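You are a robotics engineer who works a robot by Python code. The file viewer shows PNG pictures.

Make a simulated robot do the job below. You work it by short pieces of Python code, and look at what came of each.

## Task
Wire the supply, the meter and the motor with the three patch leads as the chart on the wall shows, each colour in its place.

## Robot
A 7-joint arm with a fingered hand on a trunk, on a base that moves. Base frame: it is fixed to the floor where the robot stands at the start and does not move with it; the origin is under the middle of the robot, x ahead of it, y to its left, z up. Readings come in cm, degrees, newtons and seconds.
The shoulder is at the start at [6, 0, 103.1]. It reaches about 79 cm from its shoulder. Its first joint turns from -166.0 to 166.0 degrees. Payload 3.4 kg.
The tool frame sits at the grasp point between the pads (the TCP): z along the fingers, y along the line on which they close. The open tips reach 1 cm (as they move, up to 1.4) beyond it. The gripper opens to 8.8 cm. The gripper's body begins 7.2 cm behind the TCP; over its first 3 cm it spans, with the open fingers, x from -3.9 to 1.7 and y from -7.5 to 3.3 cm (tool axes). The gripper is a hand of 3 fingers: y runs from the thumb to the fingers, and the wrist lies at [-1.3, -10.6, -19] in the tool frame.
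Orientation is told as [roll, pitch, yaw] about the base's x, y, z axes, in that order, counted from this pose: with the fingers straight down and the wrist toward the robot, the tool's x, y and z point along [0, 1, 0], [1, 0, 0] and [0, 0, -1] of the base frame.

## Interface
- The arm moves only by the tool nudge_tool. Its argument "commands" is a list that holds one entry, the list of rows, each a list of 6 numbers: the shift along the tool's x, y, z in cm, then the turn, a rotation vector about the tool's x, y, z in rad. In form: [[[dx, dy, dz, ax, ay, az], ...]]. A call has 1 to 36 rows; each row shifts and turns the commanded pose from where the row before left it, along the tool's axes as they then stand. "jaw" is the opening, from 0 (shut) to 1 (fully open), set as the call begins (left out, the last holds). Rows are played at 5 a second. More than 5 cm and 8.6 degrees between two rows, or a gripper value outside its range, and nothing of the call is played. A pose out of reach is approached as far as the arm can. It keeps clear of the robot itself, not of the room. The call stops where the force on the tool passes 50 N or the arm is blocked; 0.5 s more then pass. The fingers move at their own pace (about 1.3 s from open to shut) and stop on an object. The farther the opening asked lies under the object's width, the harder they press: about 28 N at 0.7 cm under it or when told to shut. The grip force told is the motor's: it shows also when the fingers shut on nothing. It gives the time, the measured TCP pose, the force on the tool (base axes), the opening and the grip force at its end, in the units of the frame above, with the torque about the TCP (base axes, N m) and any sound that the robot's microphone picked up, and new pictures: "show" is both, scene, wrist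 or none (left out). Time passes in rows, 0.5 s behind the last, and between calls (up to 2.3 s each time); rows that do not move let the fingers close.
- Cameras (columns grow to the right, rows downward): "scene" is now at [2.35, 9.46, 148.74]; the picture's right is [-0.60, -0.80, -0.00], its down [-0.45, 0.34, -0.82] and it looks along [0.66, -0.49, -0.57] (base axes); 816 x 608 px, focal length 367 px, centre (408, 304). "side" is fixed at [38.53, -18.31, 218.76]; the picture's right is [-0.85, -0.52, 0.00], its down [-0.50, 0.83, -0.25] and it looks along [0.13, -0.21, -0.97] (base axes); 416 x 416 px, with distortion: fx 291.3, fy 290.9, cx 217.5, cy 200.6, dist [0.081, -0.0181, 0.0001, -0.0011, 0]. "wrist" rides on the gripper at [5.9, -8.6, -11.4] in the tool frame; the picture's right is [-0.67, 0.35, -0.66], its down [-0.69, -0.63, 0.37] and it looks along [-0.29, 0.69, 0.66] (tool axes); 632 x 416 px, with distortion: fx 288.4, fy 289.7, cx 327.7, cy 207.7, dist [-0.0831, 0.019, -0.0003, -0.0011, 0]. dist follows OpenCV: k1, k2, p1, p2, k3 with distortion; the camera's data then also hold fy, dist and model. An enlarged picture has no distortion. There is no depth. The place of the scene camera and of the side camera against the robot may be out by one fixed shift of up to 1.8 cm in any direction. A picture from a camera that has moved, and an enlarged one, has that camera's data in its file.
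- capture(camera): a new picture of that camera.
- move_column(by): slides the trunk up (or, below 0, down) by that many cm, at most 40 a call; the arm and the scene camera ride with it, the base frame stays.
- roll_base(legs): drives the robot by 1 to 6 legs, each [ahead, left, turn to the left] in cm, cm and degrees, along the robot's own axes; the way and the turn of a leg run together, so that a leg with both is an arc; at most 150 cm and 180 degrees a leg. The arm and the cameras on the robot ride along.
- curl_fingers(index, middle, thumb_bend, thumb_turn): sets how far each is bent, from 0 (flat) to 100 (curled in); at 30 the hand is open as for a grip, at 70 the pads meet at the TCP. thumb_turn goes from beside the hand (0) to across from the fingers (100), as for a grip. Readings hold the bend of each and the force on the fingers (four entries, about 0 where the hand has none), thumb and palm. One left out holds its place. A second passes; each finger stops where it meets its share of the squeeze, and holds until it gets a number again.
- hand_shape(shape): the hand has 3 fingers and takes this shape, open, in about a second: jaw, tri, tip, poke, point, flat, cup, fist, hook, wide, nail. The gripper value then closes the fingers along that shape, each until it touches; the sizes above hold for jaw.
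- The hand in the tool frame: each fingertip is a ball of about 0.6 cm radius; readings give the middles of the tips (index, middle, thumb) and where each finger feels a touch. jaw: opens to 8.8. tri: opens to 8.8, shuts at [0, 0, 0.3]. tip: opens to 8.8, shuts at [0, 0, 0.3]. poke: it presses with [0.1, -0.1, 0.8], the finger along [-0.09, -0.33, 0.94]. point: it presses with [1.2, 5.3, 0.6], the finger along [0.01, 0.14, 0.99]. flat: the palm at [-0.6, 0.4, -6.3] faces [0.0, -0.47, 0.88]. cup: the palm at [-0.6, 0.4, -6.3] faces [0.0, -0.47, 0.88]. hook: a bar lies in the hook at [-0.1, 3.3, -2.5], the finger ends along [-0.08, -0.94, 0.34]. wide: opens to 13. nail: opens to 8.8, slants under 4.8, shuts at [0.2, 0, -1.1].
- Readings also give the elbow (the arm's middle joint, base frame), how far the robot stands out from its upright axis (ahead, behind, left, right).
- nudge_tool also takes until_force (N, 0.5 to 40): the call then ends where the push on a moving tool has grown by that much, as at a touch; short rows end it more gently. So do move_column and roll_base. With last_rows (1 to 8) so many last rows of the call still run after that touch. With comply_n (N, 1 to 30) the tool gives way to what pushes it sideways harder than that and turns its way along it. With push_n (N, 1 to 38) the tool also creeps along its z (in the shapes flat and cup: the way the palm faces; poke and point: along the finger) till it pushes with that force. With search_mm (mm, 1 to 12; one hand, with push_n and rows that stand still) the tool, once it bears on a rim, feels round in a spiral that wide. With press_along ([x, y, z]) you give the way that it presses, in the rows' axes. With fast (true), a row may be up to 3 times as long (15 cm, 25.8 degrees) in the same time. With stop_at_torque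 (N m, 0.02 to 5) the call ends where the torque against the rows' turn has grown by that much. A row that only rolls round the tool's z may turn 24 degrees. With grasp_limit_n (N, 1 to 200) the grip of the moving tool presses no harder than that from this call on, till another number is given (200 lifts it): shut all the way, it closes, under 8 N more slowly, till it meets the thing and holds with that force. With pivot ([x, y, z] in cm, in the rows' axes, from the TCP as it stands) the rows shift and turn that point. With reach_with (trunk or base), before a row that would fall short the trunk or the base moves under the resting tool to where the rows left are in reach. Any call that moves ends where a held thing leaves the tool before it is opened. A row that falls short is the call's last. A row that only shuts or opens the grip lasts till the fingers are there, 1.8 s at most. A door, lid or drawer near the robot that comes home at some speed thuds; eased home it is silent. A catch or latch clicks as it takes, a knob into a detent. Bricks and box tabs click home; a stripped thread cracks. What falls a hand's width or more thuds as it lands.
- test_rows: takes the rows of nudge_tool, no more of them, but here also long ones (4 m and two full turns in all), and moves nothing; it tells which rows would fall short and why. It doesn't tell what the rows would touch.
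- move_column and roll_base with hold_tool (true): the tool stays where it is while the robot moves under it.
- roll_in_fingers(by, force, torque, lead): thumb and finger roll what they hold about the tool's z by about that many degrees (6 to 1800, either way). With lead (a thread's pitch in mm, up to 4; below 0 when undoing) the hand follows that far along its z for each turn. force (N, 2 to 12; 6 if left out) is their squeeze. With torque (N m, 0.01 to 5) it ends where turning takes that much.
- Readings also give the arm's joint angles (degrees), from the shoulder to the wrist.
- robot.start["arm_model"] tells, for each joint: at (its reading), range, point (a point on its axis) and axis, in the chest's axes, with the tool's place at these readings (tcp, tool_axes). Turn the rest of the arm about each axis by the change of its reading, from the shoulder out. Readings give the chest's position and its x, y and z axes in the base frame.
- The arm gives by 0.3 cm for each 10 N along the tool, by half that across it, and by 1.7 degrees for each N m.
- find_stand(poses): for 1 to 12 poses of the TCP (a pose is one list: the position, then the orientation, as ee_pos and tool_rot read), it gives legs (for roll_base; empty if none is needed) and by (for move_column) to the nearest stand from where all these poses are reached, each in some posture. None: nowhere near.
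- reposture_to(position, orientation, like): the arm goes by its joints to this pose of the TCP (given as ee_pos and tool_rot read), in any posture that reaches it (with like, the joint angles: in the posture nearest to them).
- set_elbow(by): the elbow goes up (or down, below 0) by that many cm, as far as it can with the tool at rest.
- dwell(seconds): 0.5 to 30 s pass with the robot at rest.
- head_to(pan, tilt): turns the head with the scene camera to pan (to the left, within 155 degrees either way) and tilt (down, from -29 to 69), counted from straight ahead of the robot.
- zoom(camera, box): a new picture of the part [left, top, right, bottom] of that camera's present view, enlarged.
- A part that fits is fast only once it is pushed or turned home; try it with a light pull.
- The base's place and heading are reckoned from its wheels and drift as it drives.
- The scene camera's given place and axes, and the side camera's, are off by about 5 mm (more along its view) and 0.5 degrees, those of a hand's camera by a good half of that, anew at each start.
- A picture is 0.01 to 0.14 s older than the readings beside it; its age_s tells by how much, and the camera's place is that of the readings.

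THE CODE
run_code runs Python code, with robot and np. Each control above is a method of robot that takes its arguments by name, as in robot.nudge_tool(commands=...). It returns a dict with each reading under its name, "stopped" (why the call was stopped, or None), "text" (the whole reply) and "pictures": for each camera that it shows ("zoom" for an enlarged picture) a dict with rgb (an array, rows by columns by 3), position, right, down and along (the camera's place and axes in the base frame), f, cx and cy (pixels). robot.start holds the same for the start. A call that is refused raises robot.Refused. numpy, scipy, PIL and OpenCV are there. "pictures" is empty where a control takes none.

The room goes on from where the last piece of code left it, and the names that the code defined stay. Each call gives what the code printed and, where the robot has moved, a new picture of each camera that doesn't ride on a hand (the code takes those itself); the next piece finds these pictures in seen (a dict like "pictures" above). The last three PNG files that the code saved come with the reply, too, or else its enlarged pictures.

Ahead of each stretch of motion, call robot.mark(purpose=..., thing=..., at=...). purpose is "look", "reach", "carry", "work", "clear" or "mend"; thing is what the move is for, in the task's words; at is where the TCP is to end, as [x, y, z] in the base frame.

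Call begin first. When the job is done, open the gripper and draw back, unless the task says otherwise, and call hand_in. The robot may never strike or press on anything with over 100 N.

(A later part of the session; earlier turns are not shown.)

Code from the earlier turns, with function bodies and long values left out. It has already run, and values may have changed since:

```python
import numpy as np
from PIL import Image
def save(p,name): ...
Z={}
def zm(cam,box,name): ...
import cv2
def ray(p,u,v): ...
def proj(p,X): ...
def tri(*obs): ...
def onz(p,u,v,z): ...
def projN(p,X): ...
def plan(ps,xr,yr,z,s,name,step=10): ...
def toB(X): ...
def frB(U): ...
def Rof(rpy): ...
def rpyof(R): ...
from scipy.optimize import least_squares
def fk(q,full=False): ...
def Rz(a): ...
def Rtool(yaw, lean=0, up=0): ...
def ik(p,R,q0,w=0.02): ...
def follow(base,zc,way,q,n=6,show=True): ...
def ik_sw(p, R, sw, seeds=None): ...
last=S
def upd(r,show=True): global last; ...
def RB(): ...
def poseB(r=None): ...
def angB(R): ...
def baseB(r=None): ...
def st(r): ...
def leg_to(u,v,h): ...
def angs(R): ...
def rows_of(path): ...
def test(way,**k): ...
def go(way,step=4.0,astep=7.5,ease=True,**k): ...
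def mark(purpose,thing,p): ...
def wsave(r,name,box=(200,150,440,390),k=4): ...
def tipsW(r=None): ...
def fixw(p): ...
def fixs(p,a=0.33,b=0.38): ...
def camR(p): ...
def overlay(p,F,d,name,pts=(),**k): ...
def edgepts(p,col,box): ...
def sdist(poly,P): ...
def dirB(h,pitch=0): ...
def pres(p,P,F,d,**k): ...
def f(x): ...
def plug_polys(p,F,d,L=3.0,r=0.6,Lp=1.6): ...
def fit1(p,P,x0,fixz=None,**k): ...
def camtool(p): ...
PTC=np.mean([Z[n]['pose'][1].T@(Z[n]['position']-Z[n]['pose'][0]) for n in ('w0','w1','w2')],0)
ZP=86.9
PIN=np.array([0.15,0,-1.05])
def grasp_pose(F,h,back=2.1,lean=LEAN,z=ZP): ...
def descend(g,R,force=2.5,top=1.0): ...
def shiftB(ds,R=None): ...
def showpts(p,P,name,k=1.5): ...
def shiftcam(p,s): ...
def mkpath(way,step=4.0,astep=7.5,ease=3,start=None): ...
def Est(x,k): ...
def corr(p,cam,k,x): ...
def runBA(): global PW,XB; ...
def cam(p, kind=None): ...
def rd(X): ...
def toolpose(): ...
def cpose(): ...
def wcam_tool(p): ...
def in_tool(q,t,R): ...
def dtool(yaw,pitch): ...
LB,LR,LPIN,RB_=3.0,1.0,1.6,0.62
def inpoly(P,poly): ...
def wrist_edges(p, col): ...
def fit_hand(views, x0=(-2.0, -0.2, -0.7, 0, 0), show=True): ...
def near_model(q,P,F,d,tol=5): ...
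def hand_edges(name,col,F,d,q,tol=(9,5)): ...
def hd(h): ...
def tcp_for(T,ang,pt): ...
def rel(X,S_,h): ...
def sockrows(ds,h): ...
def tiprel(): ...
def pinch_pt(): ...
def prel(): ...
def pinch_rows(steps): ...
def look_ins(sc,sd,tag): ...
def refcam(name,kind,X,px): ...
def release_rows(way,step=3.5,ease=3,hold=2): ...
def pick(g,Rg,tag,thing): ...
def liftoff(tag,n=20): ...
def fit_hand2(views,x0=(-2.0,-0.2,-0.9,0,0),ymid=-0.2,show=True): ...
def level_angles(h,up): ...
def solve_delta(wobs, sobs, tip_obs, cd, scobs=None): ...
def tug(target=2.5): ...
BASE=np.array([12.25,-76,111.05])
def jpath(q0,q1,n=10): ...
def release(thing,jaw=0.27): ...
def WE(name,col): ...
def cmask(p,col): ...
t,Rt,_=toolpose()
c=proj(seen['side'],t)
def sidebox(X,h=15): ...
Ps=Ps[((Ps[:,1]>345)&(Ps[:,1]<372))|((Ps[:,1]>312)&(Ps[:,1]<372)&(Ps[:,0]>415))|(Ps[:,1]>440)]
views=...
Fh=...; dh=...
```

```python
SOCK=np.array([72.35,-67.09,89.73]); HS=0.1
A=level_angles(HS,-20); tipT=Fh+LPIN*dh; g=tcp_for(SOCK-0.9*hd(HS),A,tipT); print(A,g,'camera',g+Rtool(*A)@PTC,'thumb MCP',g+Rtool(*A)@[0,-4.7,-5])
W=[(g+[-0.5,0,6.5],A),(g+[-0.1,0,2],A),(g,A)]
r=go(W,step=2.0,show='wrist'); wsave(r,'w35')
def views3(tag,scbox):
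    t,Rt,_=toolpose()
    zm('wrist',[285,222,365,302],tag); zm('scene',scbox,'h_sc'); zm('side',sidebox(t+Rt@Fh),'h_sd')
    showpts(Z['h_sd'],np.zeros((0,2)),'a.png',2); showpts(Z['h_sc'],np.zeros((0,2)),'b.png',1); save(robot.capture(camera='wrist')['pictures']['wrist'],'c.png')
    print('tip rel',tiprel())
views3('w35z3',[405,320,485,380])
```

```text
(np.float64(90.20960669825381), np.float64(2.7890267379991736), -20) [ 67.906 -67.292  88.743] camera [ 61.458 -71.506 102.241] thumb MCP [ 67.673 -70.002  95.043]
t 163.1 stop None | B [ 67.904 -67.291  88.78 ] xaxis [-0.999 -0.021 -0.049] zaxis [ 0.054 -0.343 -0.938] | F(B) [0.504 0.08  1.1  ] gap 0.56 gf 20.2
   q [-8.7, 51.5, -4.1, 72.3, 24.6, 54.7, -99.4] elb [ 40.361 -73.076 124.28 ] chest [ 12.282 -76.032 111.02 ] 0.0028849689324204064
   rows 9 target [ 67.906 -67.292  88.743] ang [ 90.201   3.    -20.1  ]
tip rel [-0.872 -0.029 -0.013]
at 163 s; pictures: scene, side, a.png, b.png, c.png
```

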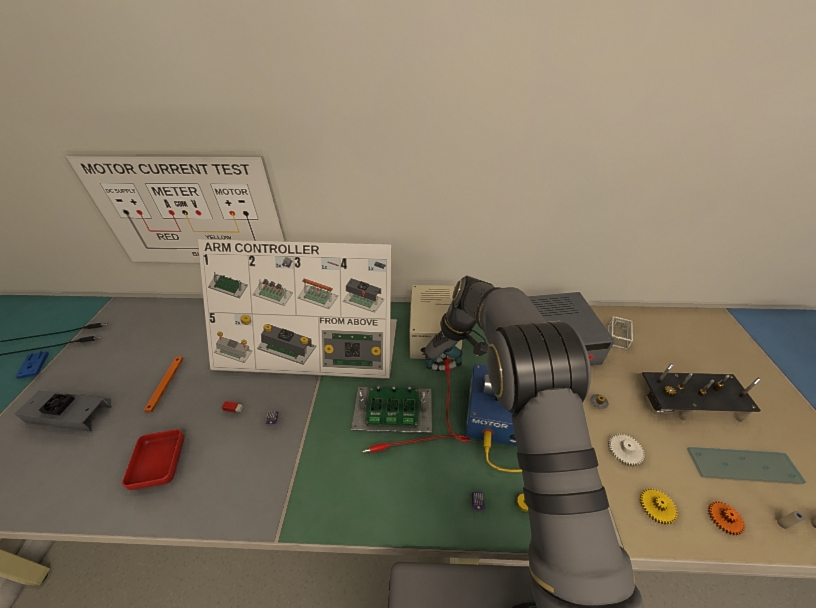

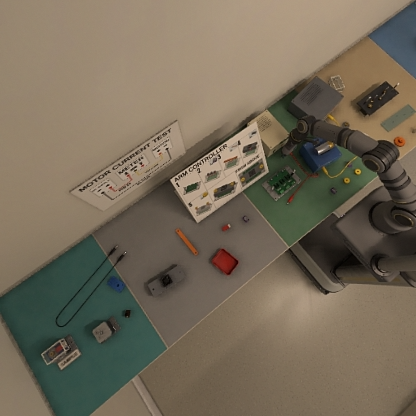

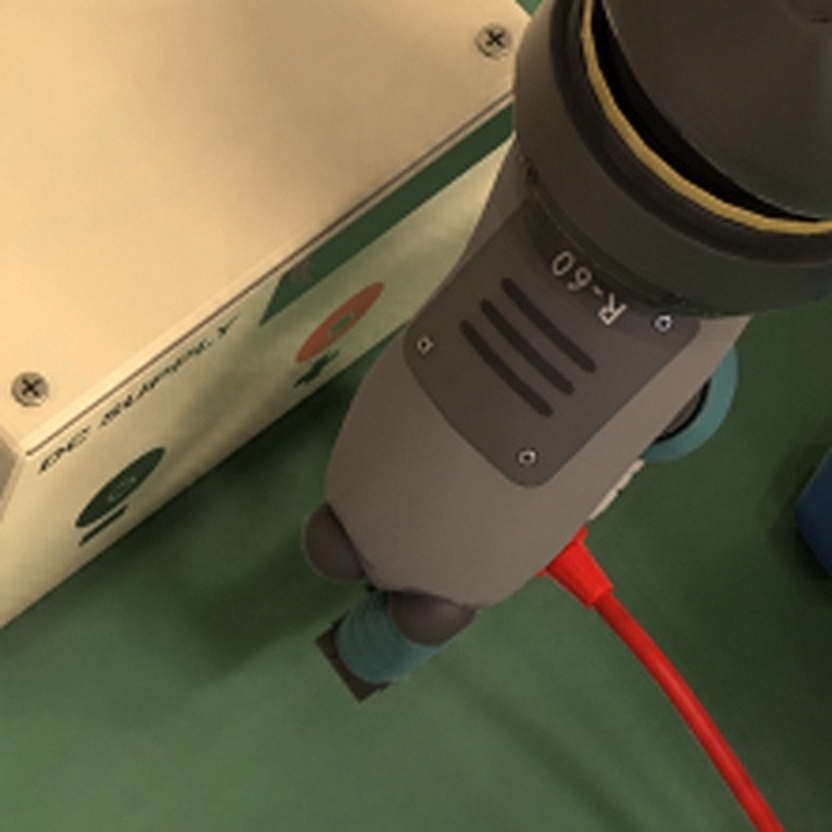

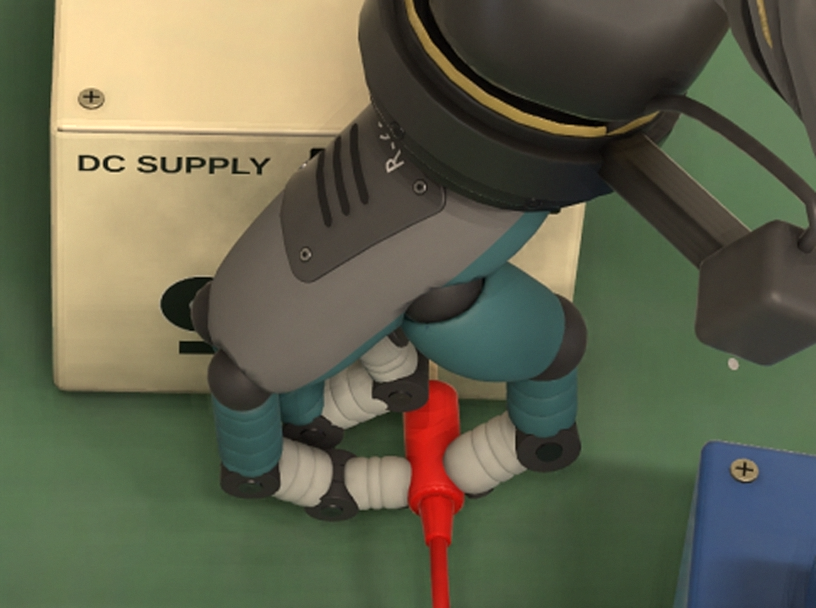

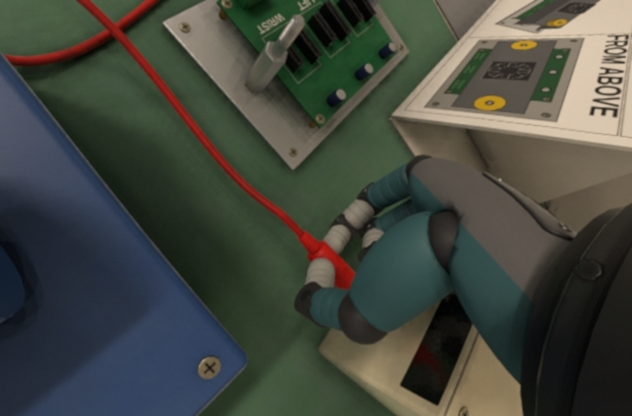

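```python
def fit_world(tag,col,Ps,Kside,refs_sc,refs_sd,Ksc=(),ymid=-0.2):
    # plug pose in the room, tied to the fixed cameras (re-anchored on landmarks) with the wrist outline giving attitude
    global Fh,dh
    t,Rt,_=toolpose()
    def anchor(name,kind,refs):
        q=cam(name,kind); sh=[]
        for X,px in refs:
            o,d=ray(q,*px); v=frB(X)-o; sh.append(v-d*(v@d))
        print(kind,'anchor shifts',np.array([toB(s) for s in sh]).round(2).tolist()); q['position']=q['position']+np.mean(sh,0); return q
    qs=in_tool(anchor('h_sc','scene',refs_sc),t,Rt) if refs_sc else None; qd=in_tool(anchor('h_sd','side',refs_sd),t,Rt); qw=wcam_tool(Z[tag])
    Pw=WE(tag,col) if isinstance(col,str) else col
    def f(x,Pw,Ps):
        F=x[:3]; d=dtool(x[3],x[4]); Fx=F+x[5:8]; out=[[((F+d*(0.2-F[0])/d[0])[1]-ymid)/0.06],x[5:8]/0.12,pres(qw,Pw,F,d,L=LB,r=RB_)/1.5*np.sqrt(12/len(Pw))]
        if Ps is not None: out.append(pres(qs,Ps,Fx,d,L=LB,r=RB_)/1.5*np.sqrt(12/len(Ps)))
        for s,u,v in Kside: out.append((proj(qd,Fx+s*d)-[u,v])/1.2)
        for s,u,v in Ksc: out.append((proj(qs,Fx+s*d)-[u,v])/2)
        return np.concatenate(out)
    x=np.r_[Fh,np.degrees(np.arctan2(dh[1],-dh[0])),np.degrees(np.arcsin(-dh[2])),1e-3,1e-3,1e-3]; a,b=Pw,Ps
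    for tol in (12,7,4):
        a=near_model(qw,Pw,x[:3],dtool(x[3],x[4]),tol); b=None if Ps is None else near_model(qs,Ps,x[:3]+x[5:8],dtool(x[3],x[4]),tol)
        s=least_squares(f,x,args=(a,b),loss='soft_l1',x_scale=[1,1,1,10,10,1,1,1]); x=s.x
    Fh=x[:3]; dh=dtool(x[3],x[4]); tipW=toB(t+Rt@(Fh+x[5:8]+LPIN*dh)); e=rel(tipW,SOCK,HS)
    print('in hand',Fh,x[3:5],'shift',Rz(-HS)@toB(Rt@x[5:8]),'cost',s.cost); print('TIP REL (cameras)',e,'(robot)',tiprel(),'dir',Rz(-HS)@toB(Rt@dh))
    ims=[overlay(qw,Fh,dh,None,L=LB,r=RB_),overlay(qd,Fh+x[5:8],dh,None,L=LB,r=RB_,pts=[Rt.T@(frB(SOCK)-t)])]
    if qs: ims.append(overlay(qs,Fh+x[5:8],dh,None,L=LB,r=RB_,pts=[Rt.T@(frB(SOCK)-t)]))
    Image.fromarray(np.hstack([cv2.resize(im,(int(im.shape[1]*416/im.shape[0]),416)) for im in ims])).save('fit.png')
    return e
Ps=edgepts(Z['h_sc'],'r',(400,375,470,535)); Ps=Ps[((Ps[:,1]>415)&(Ps[:,1]<440))|((Ps[:,1]>380)&(Ps[:,1]<440)&(Ps[:,0]>432))|(Ps[:,1]>500)]
e=fit_world('w35z3','r',Ps,[(-LB-LR,300.5,299)],[(rd(PW['supFL']),(91,97.5)),(rd(PW['motBL']),(744,470))],[(SOCK,(170.3,161.3)),(SOCK+[0.01,4.99,0],(60.3,243.5))])
```

```text
scene anchor shifts [[-0.01, 0.04, -0.01], [0.01, 0.0, 0.01]]
side anchor shifts [[0.02, 0.07, -0.03], [-0.01, 0.06, -0.03]]
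in hand [-1.967 -0.188 -0.934] [-0.204 -3.085] shift [-0.103 -0.017  0.054] cost 10.171096698370214
TIP REL (cameras) [-1.001 -0.067  0.078] (robot) [-0.897 -0.05   0.024] dir [ 1.    -0.002 -0.001]
at 163 s; pictures: fit.png
```

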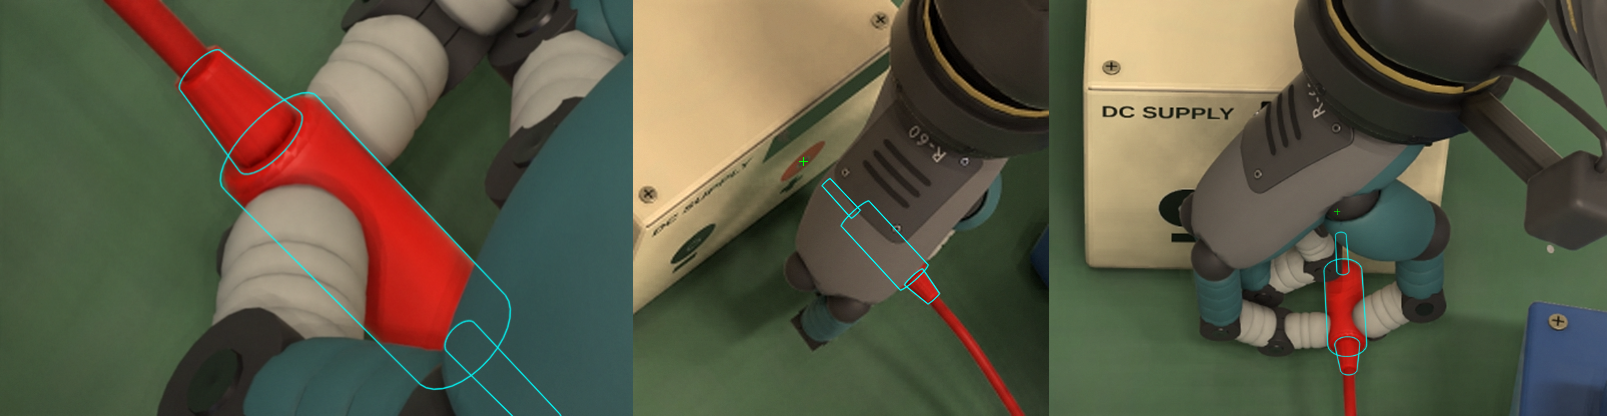

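```python
def feed(e,depth=0.9,force=5):
    d=-e[0]+depth; first=[(min(0.45,-e[0]-0.45),-e[1],-e[2]),(0.25,0,0)]; rest=d-first[0][0]-0.25; n=int(np.ceil(rest/0.17))
    r=upd(robot.nudge_tool(commands=[sockrows(first+[(rest/n,0,0)]*n,HS)],until_force=force))
    print('tip rel',tiprel(),'F',Rz(-HS)@toB(r['force']),r['finger forces'],r.get('touch')); return r
mark('work','red lead, first plug into supply +',cpose()[0]+2.55*hd(HS))
r=feed(e*[1,0.9,0.8])
views3('w36z3',[405,320,485,380])
```

```text
t 165.5 stop None | B [ 69.662 -67.056  88.54 ] xaxis [-0.999 -0.023 -0.048] zaxis [ 0.052 -0.343 -0.938] | F(B) [-3.477 -0.113  1.1  ] gap 0.6 gf 20.0
   q [-8.5, 56.0, -4.2, 64.2, 23.9, 58.0, -97.9] elb [ 41.545 -73.022 122.68 ] chest [ 12.241 -76.036 111.02 ] 0.0028849689324204064
tip rel [ 0.878  0.152 -0.161] F [-3.477 -0.107  1.1  ] [18.3, 0.1, 0.0, 0.0, 17.8, 0.0] [[0.36, 0.47, -1.08], None, [0.37, -0.83, -1.15]]
tip rel [ 0.878  0.152 -0.161]
at 166 s; pictures: scene, side, a.png, b.png, c.png
```

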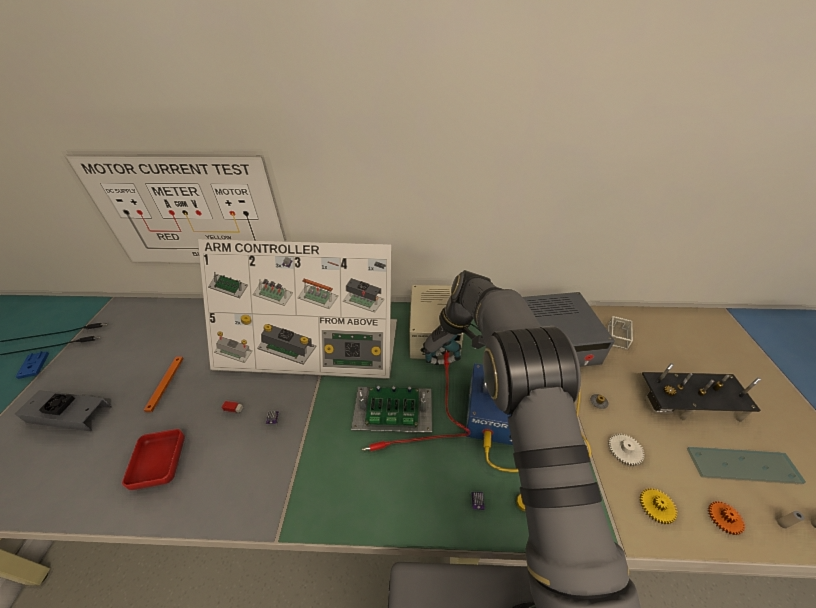

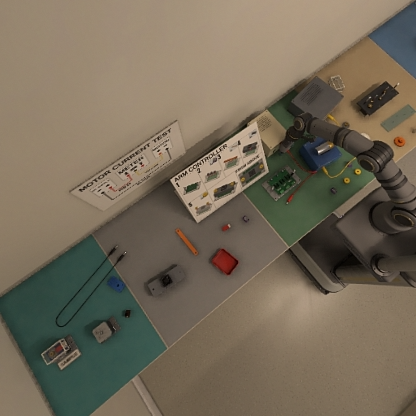

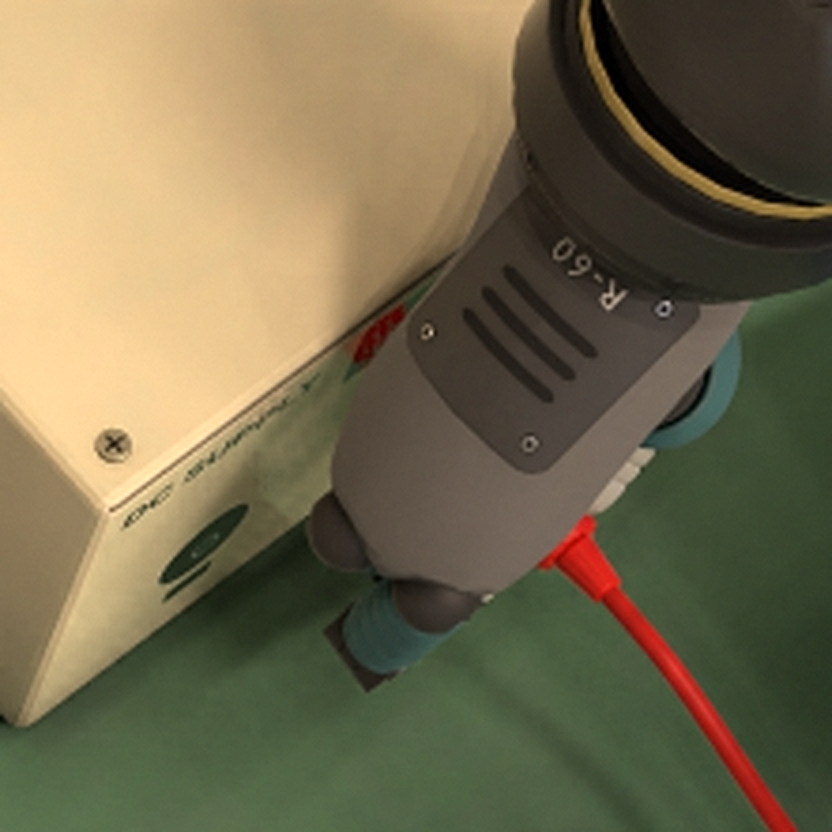

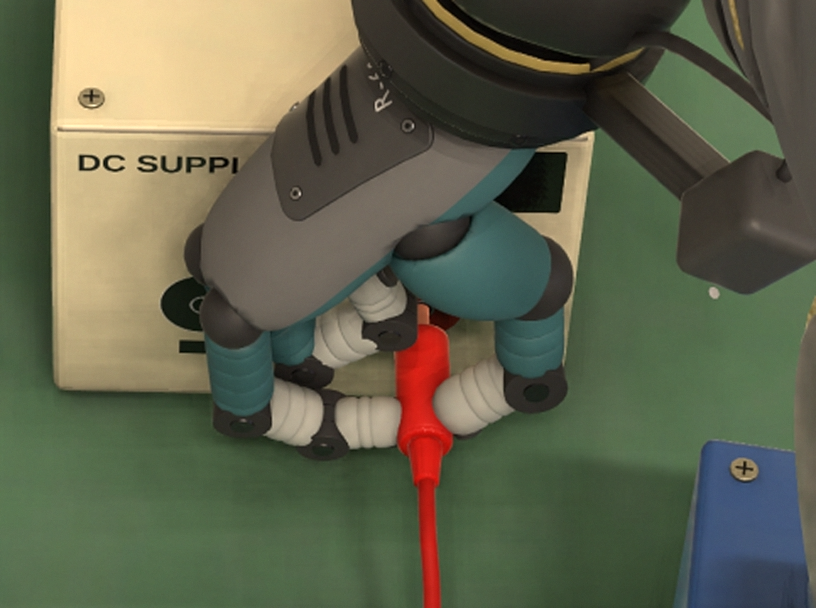

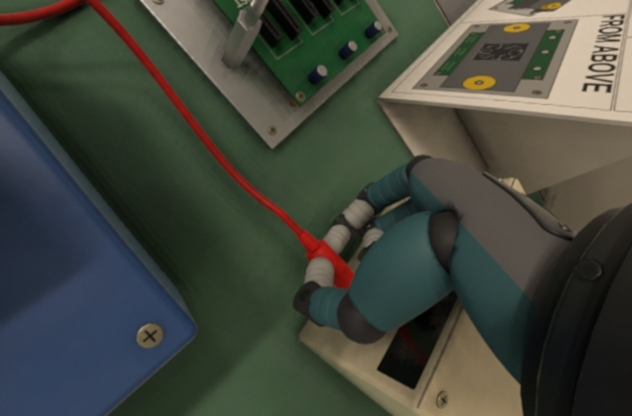

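```python
def home(extra_lean=3,depth=None):
    d=tiprel()[0] if depth is None else depth; rest=LPIN-d
    rows=sockrows([(rest/3,0,0)]*3+[(0.12,0,0)]*9,HS)
    for i in range(3): rows[i][4]=float(-np.radians(extra_lean)/3)
    r=upd(robot.nudge_tool(commands=[rows],until_force=13,pivot=[0.15,-0.19,-1.05]))
    print('tip rel',tiprel(),'F',Rz(-HS)@toB(r['force']),r['finger forces'],r.get('touch')); return r
r=home(3)
views3('w37z3',[405,320,485,380])
```

```text
t 168.5 stop stopped in row 12: the force on the tool changed by as much as was asked; the commanded pose now lies on the row's line, as far along as the tool got | B [ 70.893 -67.155  88.66 ] xaxis [-0.995 -0.042 -0.09 ] zaxis [ 0.099 -0.343 -0.934] | F(B) [-6.262 -0.077  1.5  ] gap 0.62 gf 20.0
   q [-8.1, 57.0, -3.7, 62.4, 23.6, 56.6, -99.3] elb [ 41.642 -73.082 122.26 ] chest [ 12.213 -76.046 111.02 ] -0.0024886371889110137
tip rel [2.051 0.223 0.018] F [-6.262 -0.067  1.5  ] [19.7, 0.0, 0.0, 0.0, 19.8, 0.0] [[0.2, 0.42, -0.85], None, [0.47, -0.81, -1.12]]
tip rel [2.051 0.223 0.018]
at 169 s; pictures: scene, side, a.png, b.png, c.png
```

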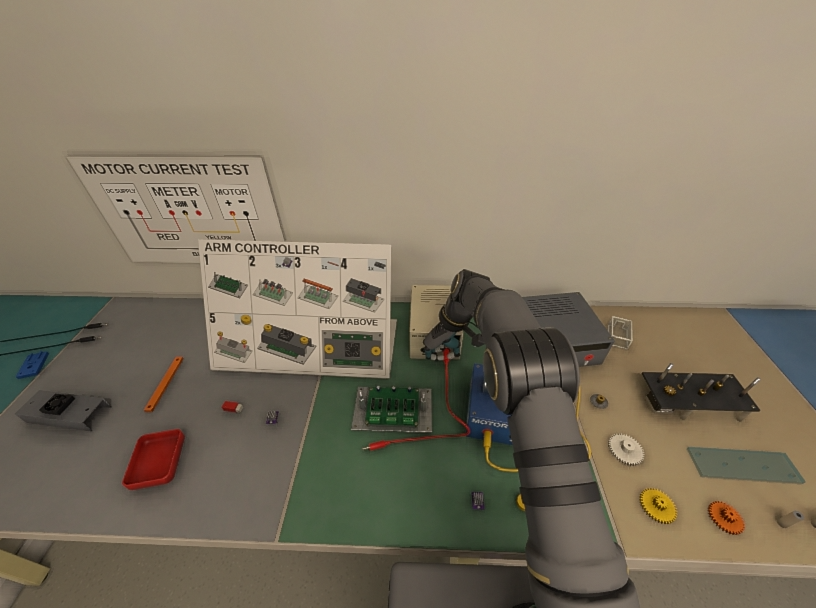

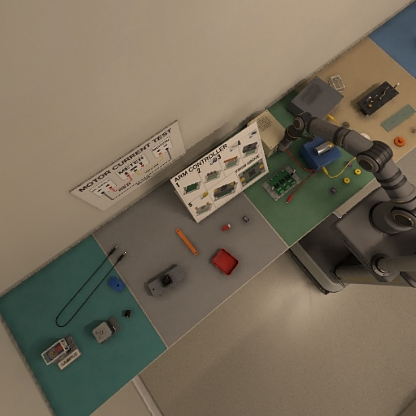

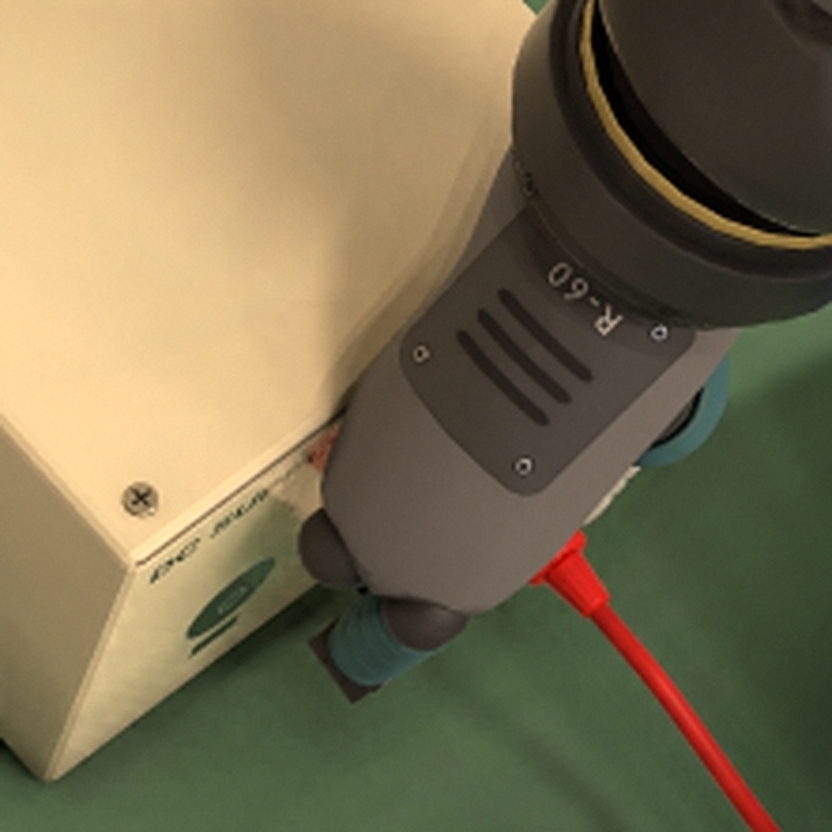

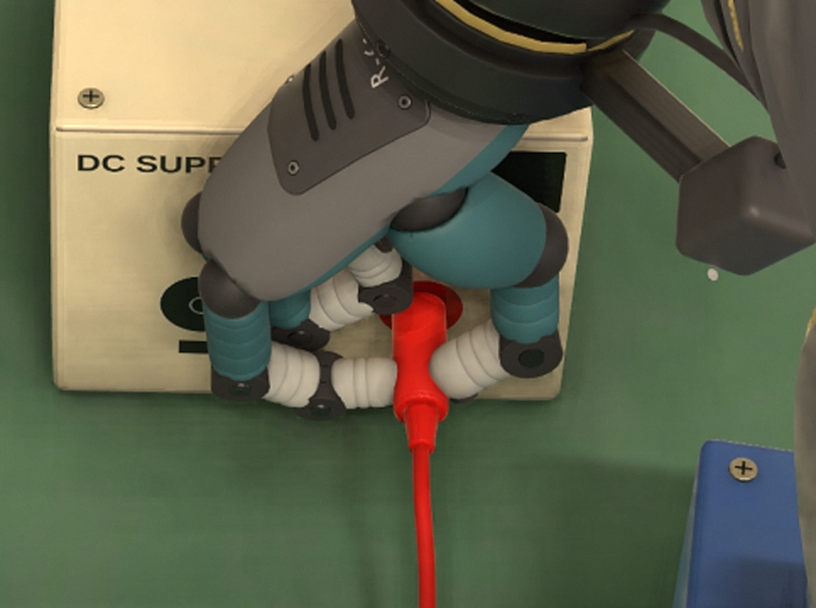

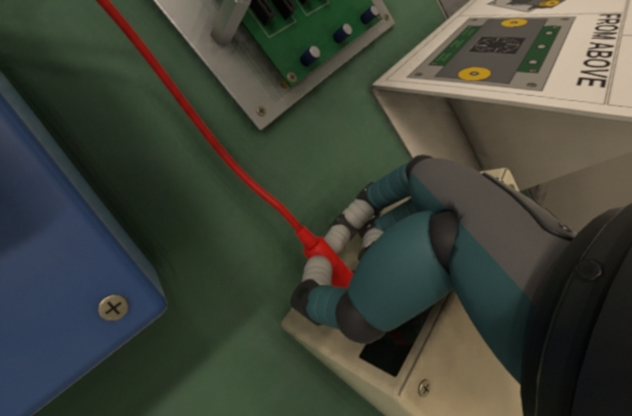

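```python
cd=refcam('h_sd','side',frB(SOCK+[0.01,4.99,0]),(115.5,299)); print('relief end',rel(toB(onz(cd,298,303.5,SOCK[2])),SOCK,HS))
def tug(d=None):
    F=(Rz(-HS)@toB(last['force']))[0]; d=d or (max(0,-F)/19.0+0.22)
    r=upd(robot.nudge_tool(commands=[sockrows([(-d/2,0,0)]*2+[(0,0,0)]*2,HS)]),False); print('pull',Rz(-HS)@toB(r['mean force']),'pinch',prel())
tug()
zm('scene',[405,320,485,380],'h_sc')
zm('scene',[350,400,486,501],'r_sc8'); q=cam('r_sc8','scene')
zm('side',[272,160,328,216],'a_sd')
```

```text
relief end [-4.002  0.201 -0.   ]
pull [ 0.692 -0.289  1.03 ] pinch [-1.843  0.02  -0.134]
at 169 s; pictures: scene, side, h_sc.png, r_sc8.png, a_sd.png
```

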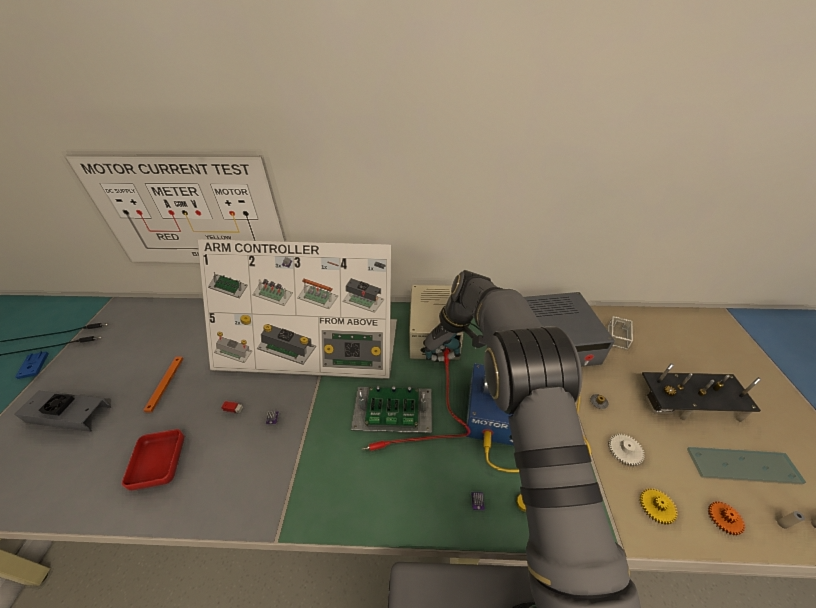

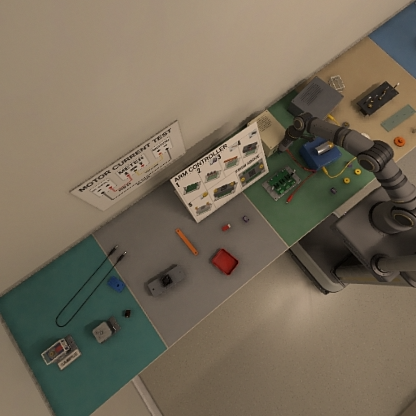

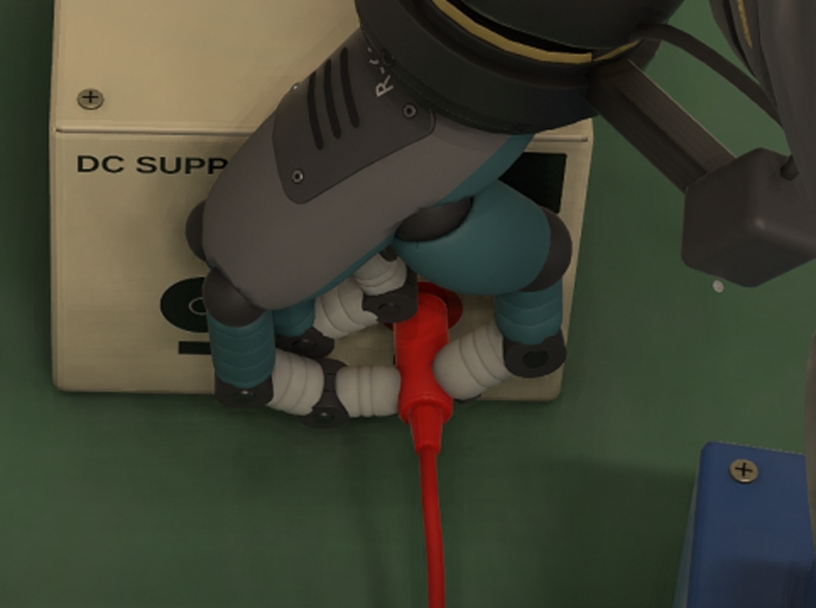

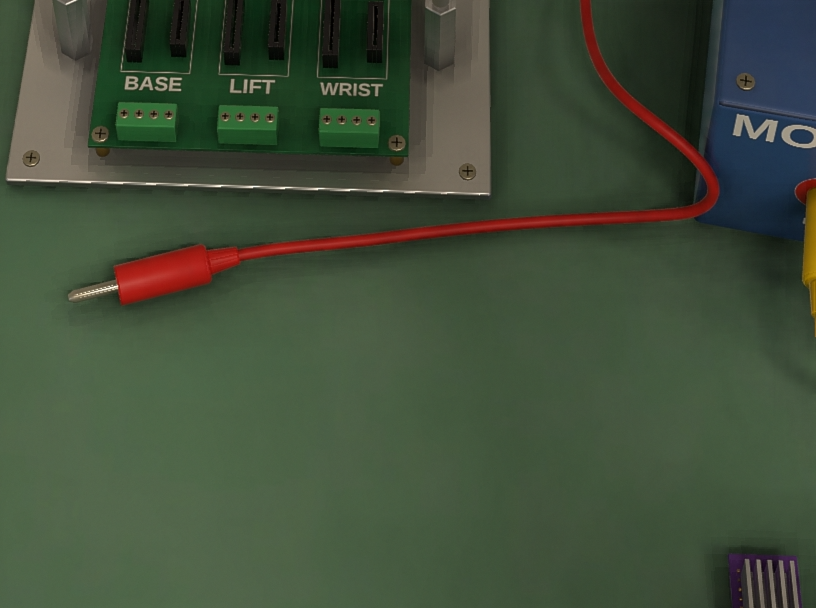

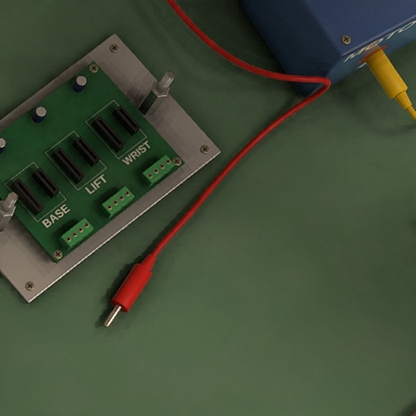

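```python
zm('side',[275,125,305,155],'p0')
tug(0.13); zm('side',[275,125,305,155],'p1')
P=edgepts(Z['r_sc8'],'r',(110,240,236,308)); x,e=fit1(q,P,[49.7,-51.7,ZP,105],fixz=ZP,r=RB_,L=LB); print(x,e); PL=x.copy()
cdd=cam('a_sd','side'); print('side check',toB(onz(cdd,106,326,ZP)),np.r_[PL[:2],ZP]+LPIN*hd(PL[3]))
zm('side',[272,172,302,202],'pcb_sd'); zm('scene',[350,405,420,457],'pcb_sc'); zm('wrist',[285,222,365,302],'w38z3'); zm('scene',[405,320,485,380],'h_sc')
Image.fromarray(np.hstack([np.clip(Z['p0']['rgb']*1.5,0,255).astype(np.uint8),np.clip(Z['p1']['rgb']*1.5,0,255).astype(np.uint8),np.clip(np.pad(Z['w38z3']['rgb'],((0,1),(0,0),(0,0)))*1.8,0,255).astype(np.uint8)])).save('a.png')
showpts(Z['pcb_sd'],np.zeros((0,2)),'b.png',2); showpts(Z['pcb_sc'],np.zeros((0,2)),'c.png',1)
```

```text
pull [ 3.641 -1.815 -0.19 ] pinch [-1.915  0.076 -0.053]
[ 49.889 -51.428  86.953 106.624] 0.2725611823839359
side check [ 49.475 -50.075  86.9  ] [ 49.431 -49.895  86.9  ]
at 170 s; pictures: scene, side, a.png, b.png, c.png
```

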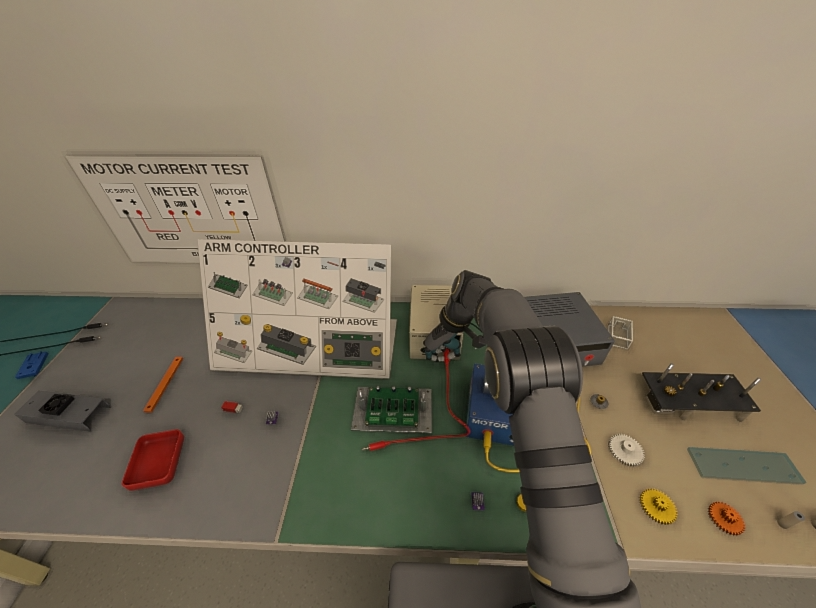

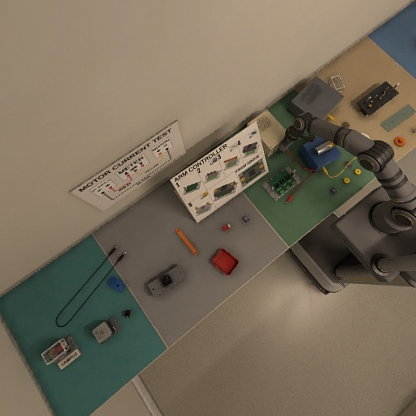

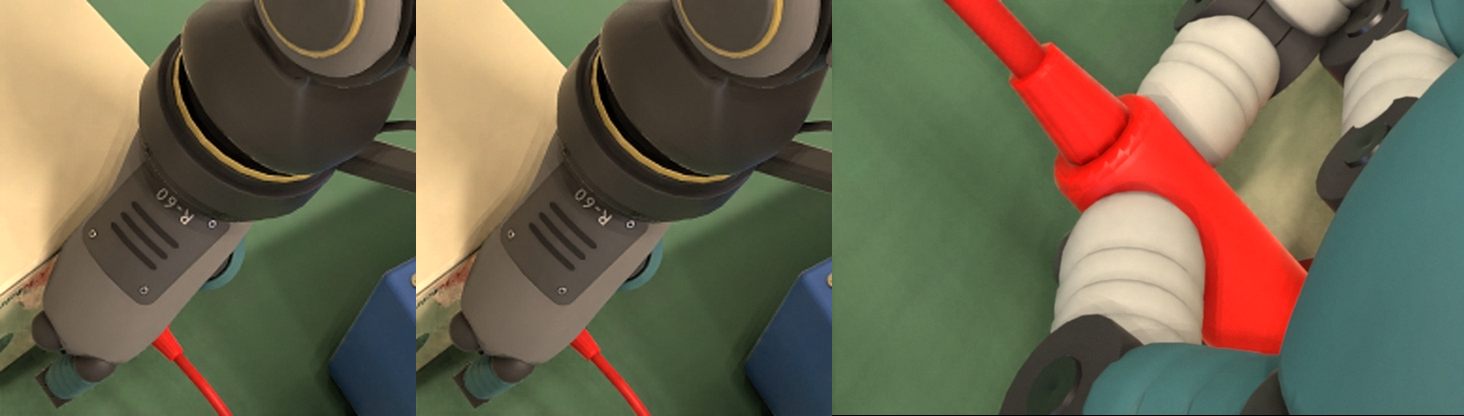

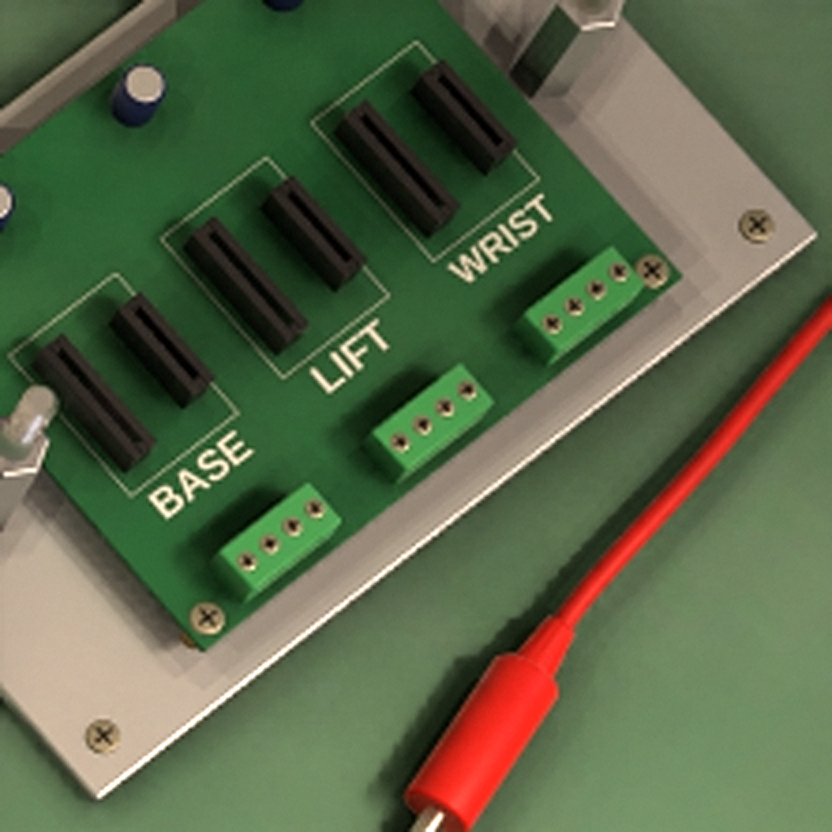

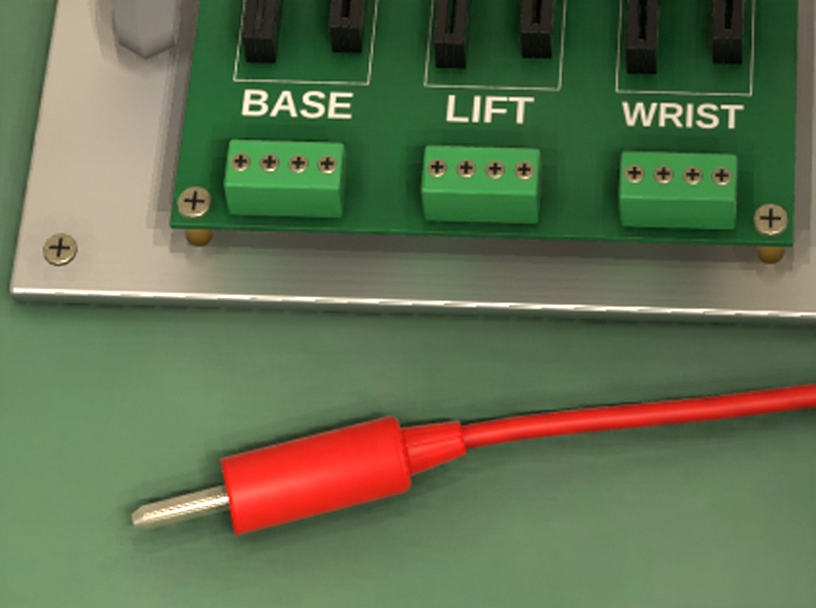

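```python
import inspect
print(PIN,Fh,dh,LB,LR,LPIN,RB_,BASE,PL)
save(robot.capture(camera='scene')['pictures']['scene'],'sc.png')
save(robot.capture(camera='wrist')['pictures']['wrist'],'wr.png')
p=robot.capture(camera='side')['pictures']['side']; Image.fromarray(cv2.resize(p['rgb'],None,fx=2,fy=2,interpolation=cv2.INTER_CUBIC)).save('sd.png')
```

```text
[ 0.15  0.   -1.05] [-1.967 -0.188 -0.934] [-0.999 -0.004  0.054] 3.0 1.0 1.6 0.62 [ 12.25 -76.   111.05] [ 49.889 -51.428  86.953 106.624]
at 170 s; pictures: sc.png, wr.png, sd.png
```

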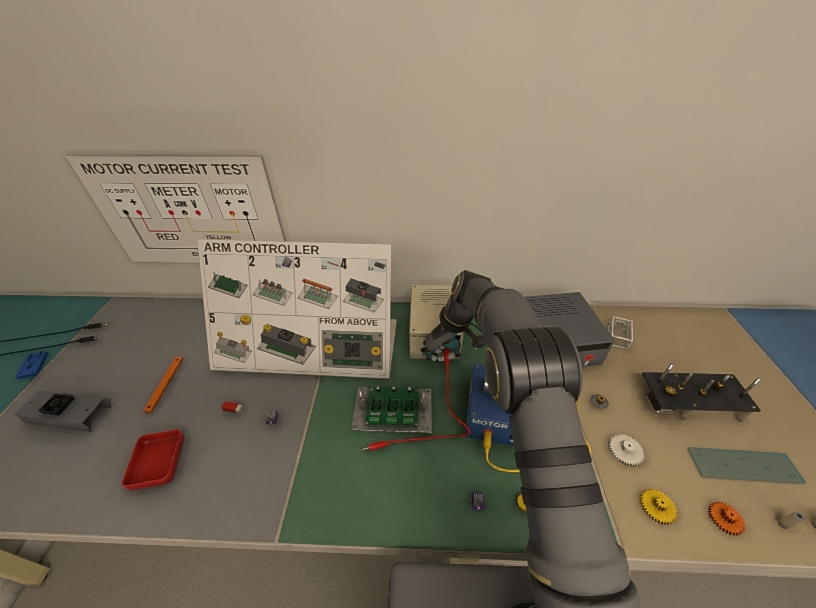

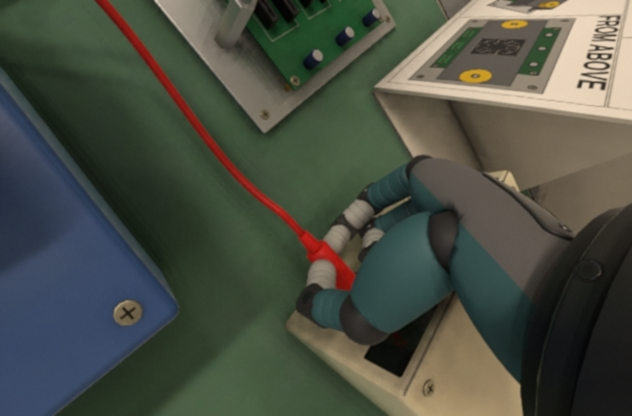

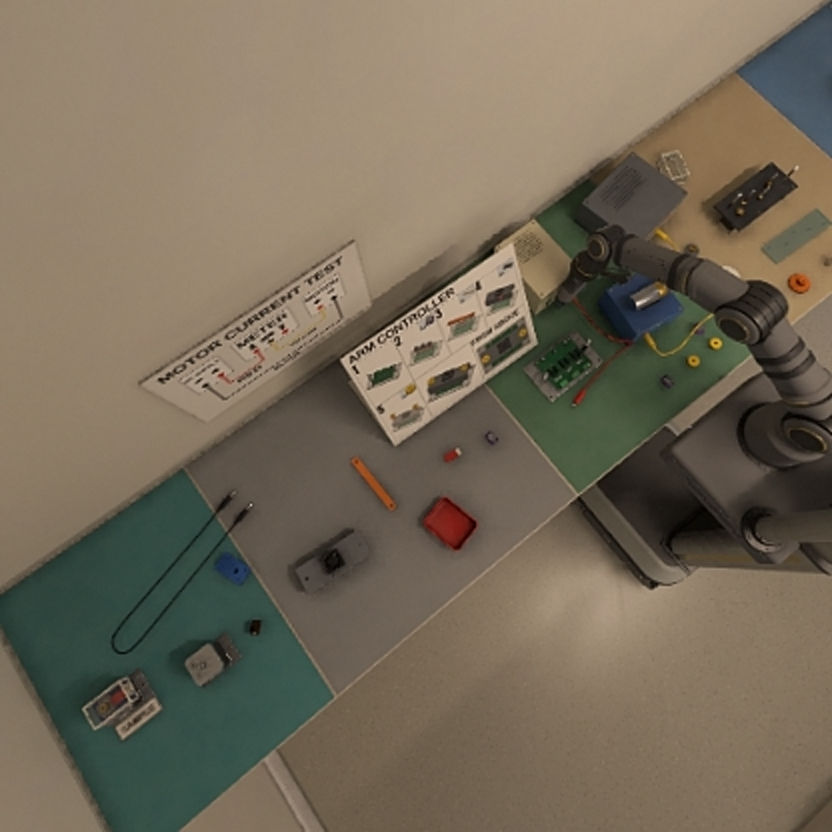

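```python
print(list(Z.keys()))
w=zm('wrist',[250,130,450,360],'thumb0')
z=zm('scene',[345,378,445,462],'pcb_sc')
print(w['rgb'].shape,z['rgb'].shape)
zm('side',[255,160,315,220],'pcb_sd')
```

```text
['red_sc', 'yb_sc', 'red_sd', 'y_sd', 'b_sd', 'dev_sd', 'dev_sc', 'b_sc', 'w0', 'rob_sd', 'leg_sc', 'leg2_sc', 'st_sc', 'st_sd', 'fin_sc', 'fin_sd', 'y_sc2', 'dev_sc2', 'red_sc2', 'full2', 'w1', 'w1z', 'w1zz', 'a_sc', 'w2', 'w2zz', 'w3', 'w3zz', 'w4', 'w4zz', 'w5', 'w6', 'w6zz', 'w7', 'w7zz', 'w8', 'w8zz', 'w9', 'w9zz', 'w9z3', 'w10', 'w10z3', 'w11', 'w11z3', 'a_sd', 'b_sc2', 'w12z3', 'full3', 'mot_sc3', 'sup_sc3', 'mot_sd3', 'h_sc3', 'red_sc3', 'w13z3', 'h_sd3', 'small_sc3', 'w14', 'w14z3', 'h_sc', 'h_sd', 'met_sc3', 'w15', 'w15z3', 'w16', 'w16z3', 'w17', 'w17z3', 'w18', 'w18z3', 'w19', 'w19z3', 'a_w', 'w20z3', 'y_sc4', 'met_sc4', 'met_sd', 'w21', 'w21zz', 'mot_sc5', 'met_sc5', 'w22a', 'w23z3', 'w24z3', 'w25', 'w25z3', 'w26', 'w26z3', 'w26v', 'w26m', 'w27z3', 'w27v', 'w28z3', 'w29z3', 'red_sc6', 'mot_sc6', 'met_sc7', 'w30zz', 'w31a', 'w32z3', 'w33', 'w33z3', 'w34', 'w34z3', 'w35', 'w35z3', 'w36z3', 'w37z3', 'r_sc8', 'p0', 'p1', 'pcb_sd', 'pcb_sc', 'w38z3']
(415, 632, 3) (608, 816, 3)
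at 170 s; pictures: thumb0.png, pcb_sc.png, pcb_sd.png
```

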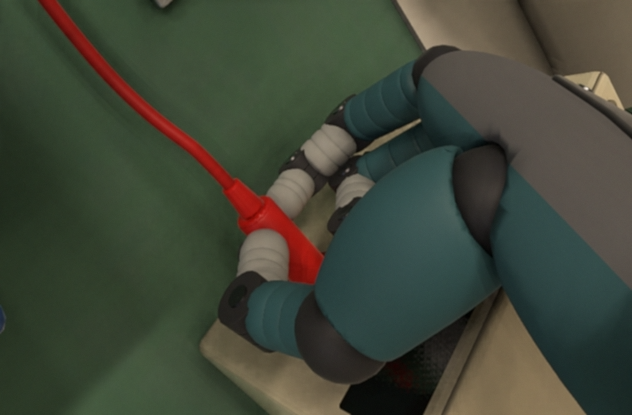

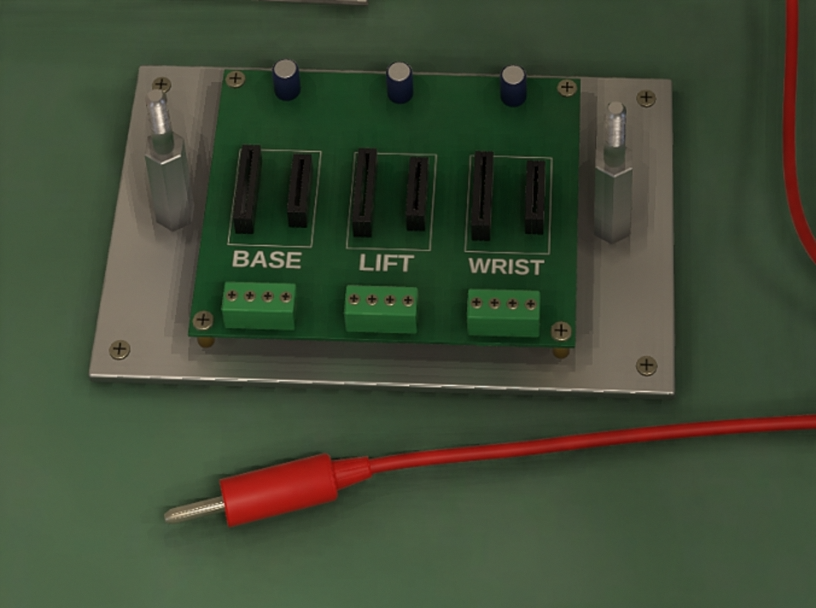

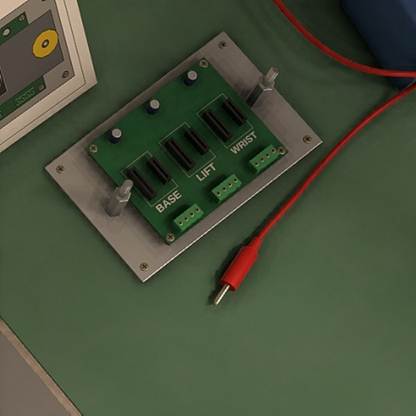

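```python
qw=wcam_tool(Z['thumb0'])
for nm,px in dict(tip=(266,245),IP=(246,304),IPout=(222,315),MCP=(335,338),MCPout=(330,382),iDIP=(303,170),iPIP=(352,118),iMCP=(440,75)).items():
    o,d=ray(qw,*px); print(nm,[ (o+d*(x-o[0])/d[0]).round(2) for x in (0.2,-0.3)])
cs=cam('pcb_sc','scene'); cd=cam('pcb_sd','side')
for nm,a,b in [('plateFL',(91,375),(144,280)),('plateFR',(675,391),(323,143)),('screwL',(203,320),(170,238)),('screwR',(561,330),(283,151)),('tb1 screw1',(232,297),(180,220)),('tb1 screw4',(286,297),(196,208)),('front',(224,502),(229,284))]:
    X,e=tri((cs,*a),(cd,*b)); print(nm,toB(X),e)
```

```text
tip [array([ 0.2 , -0.71, -1.06]), array([-0.3 , -0.04, -0.17])]
IP [array([ 0.2 , -2.67, -1.39]), array([-0.3 , -2.18, -0.53])]
IPout [array([ 0.2 , -2.85, -0.51]), array([-0.3 , -2.37,  0.42])]
MCP [array([ 0.2 , -4.  , -4.85]), array([-0.3 , -3.62, -4.28])]
MCPout [array([ 0.2 , -4.85, -5.03]), array([-0.3 , -4.54, -4.48])]
iDIP [array([ 0.2 ,  2.32, -1.2 ]), array([-0.3 ,  3.24, -0.32])]
iPIP [array([ 0.2 ,  4.09, -2.68]), array([-0.3 ,  5.16, -1.93])]
iMCP [array([ 0.2 ,  3.94, -5.95]), array([-0.3 ,  5.  , -5.48])]
plateFL [ 53.637 -47.383  86.786] [0.1, 0.1]
plateFR [ 53.458 -63.531  86.79 ] [0.05, 0.05]
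screwL [ 54.736 -50.414  87.807] [0.01, 0.01]
screwR [ 54.573 -60.406  88.029] [0.02, 0.02]
tb1 screw1 [ 55.084 -51.358  88.672] [0.15, 0.15]
tb1 screw4 [ 55.096 -52.815  88.63 ] [0.09, 0.09]
front [ 49.862 -51.545  87.189] [0.1, 0.1]
at 170 s; pictures: none, as the robot has not moved
```

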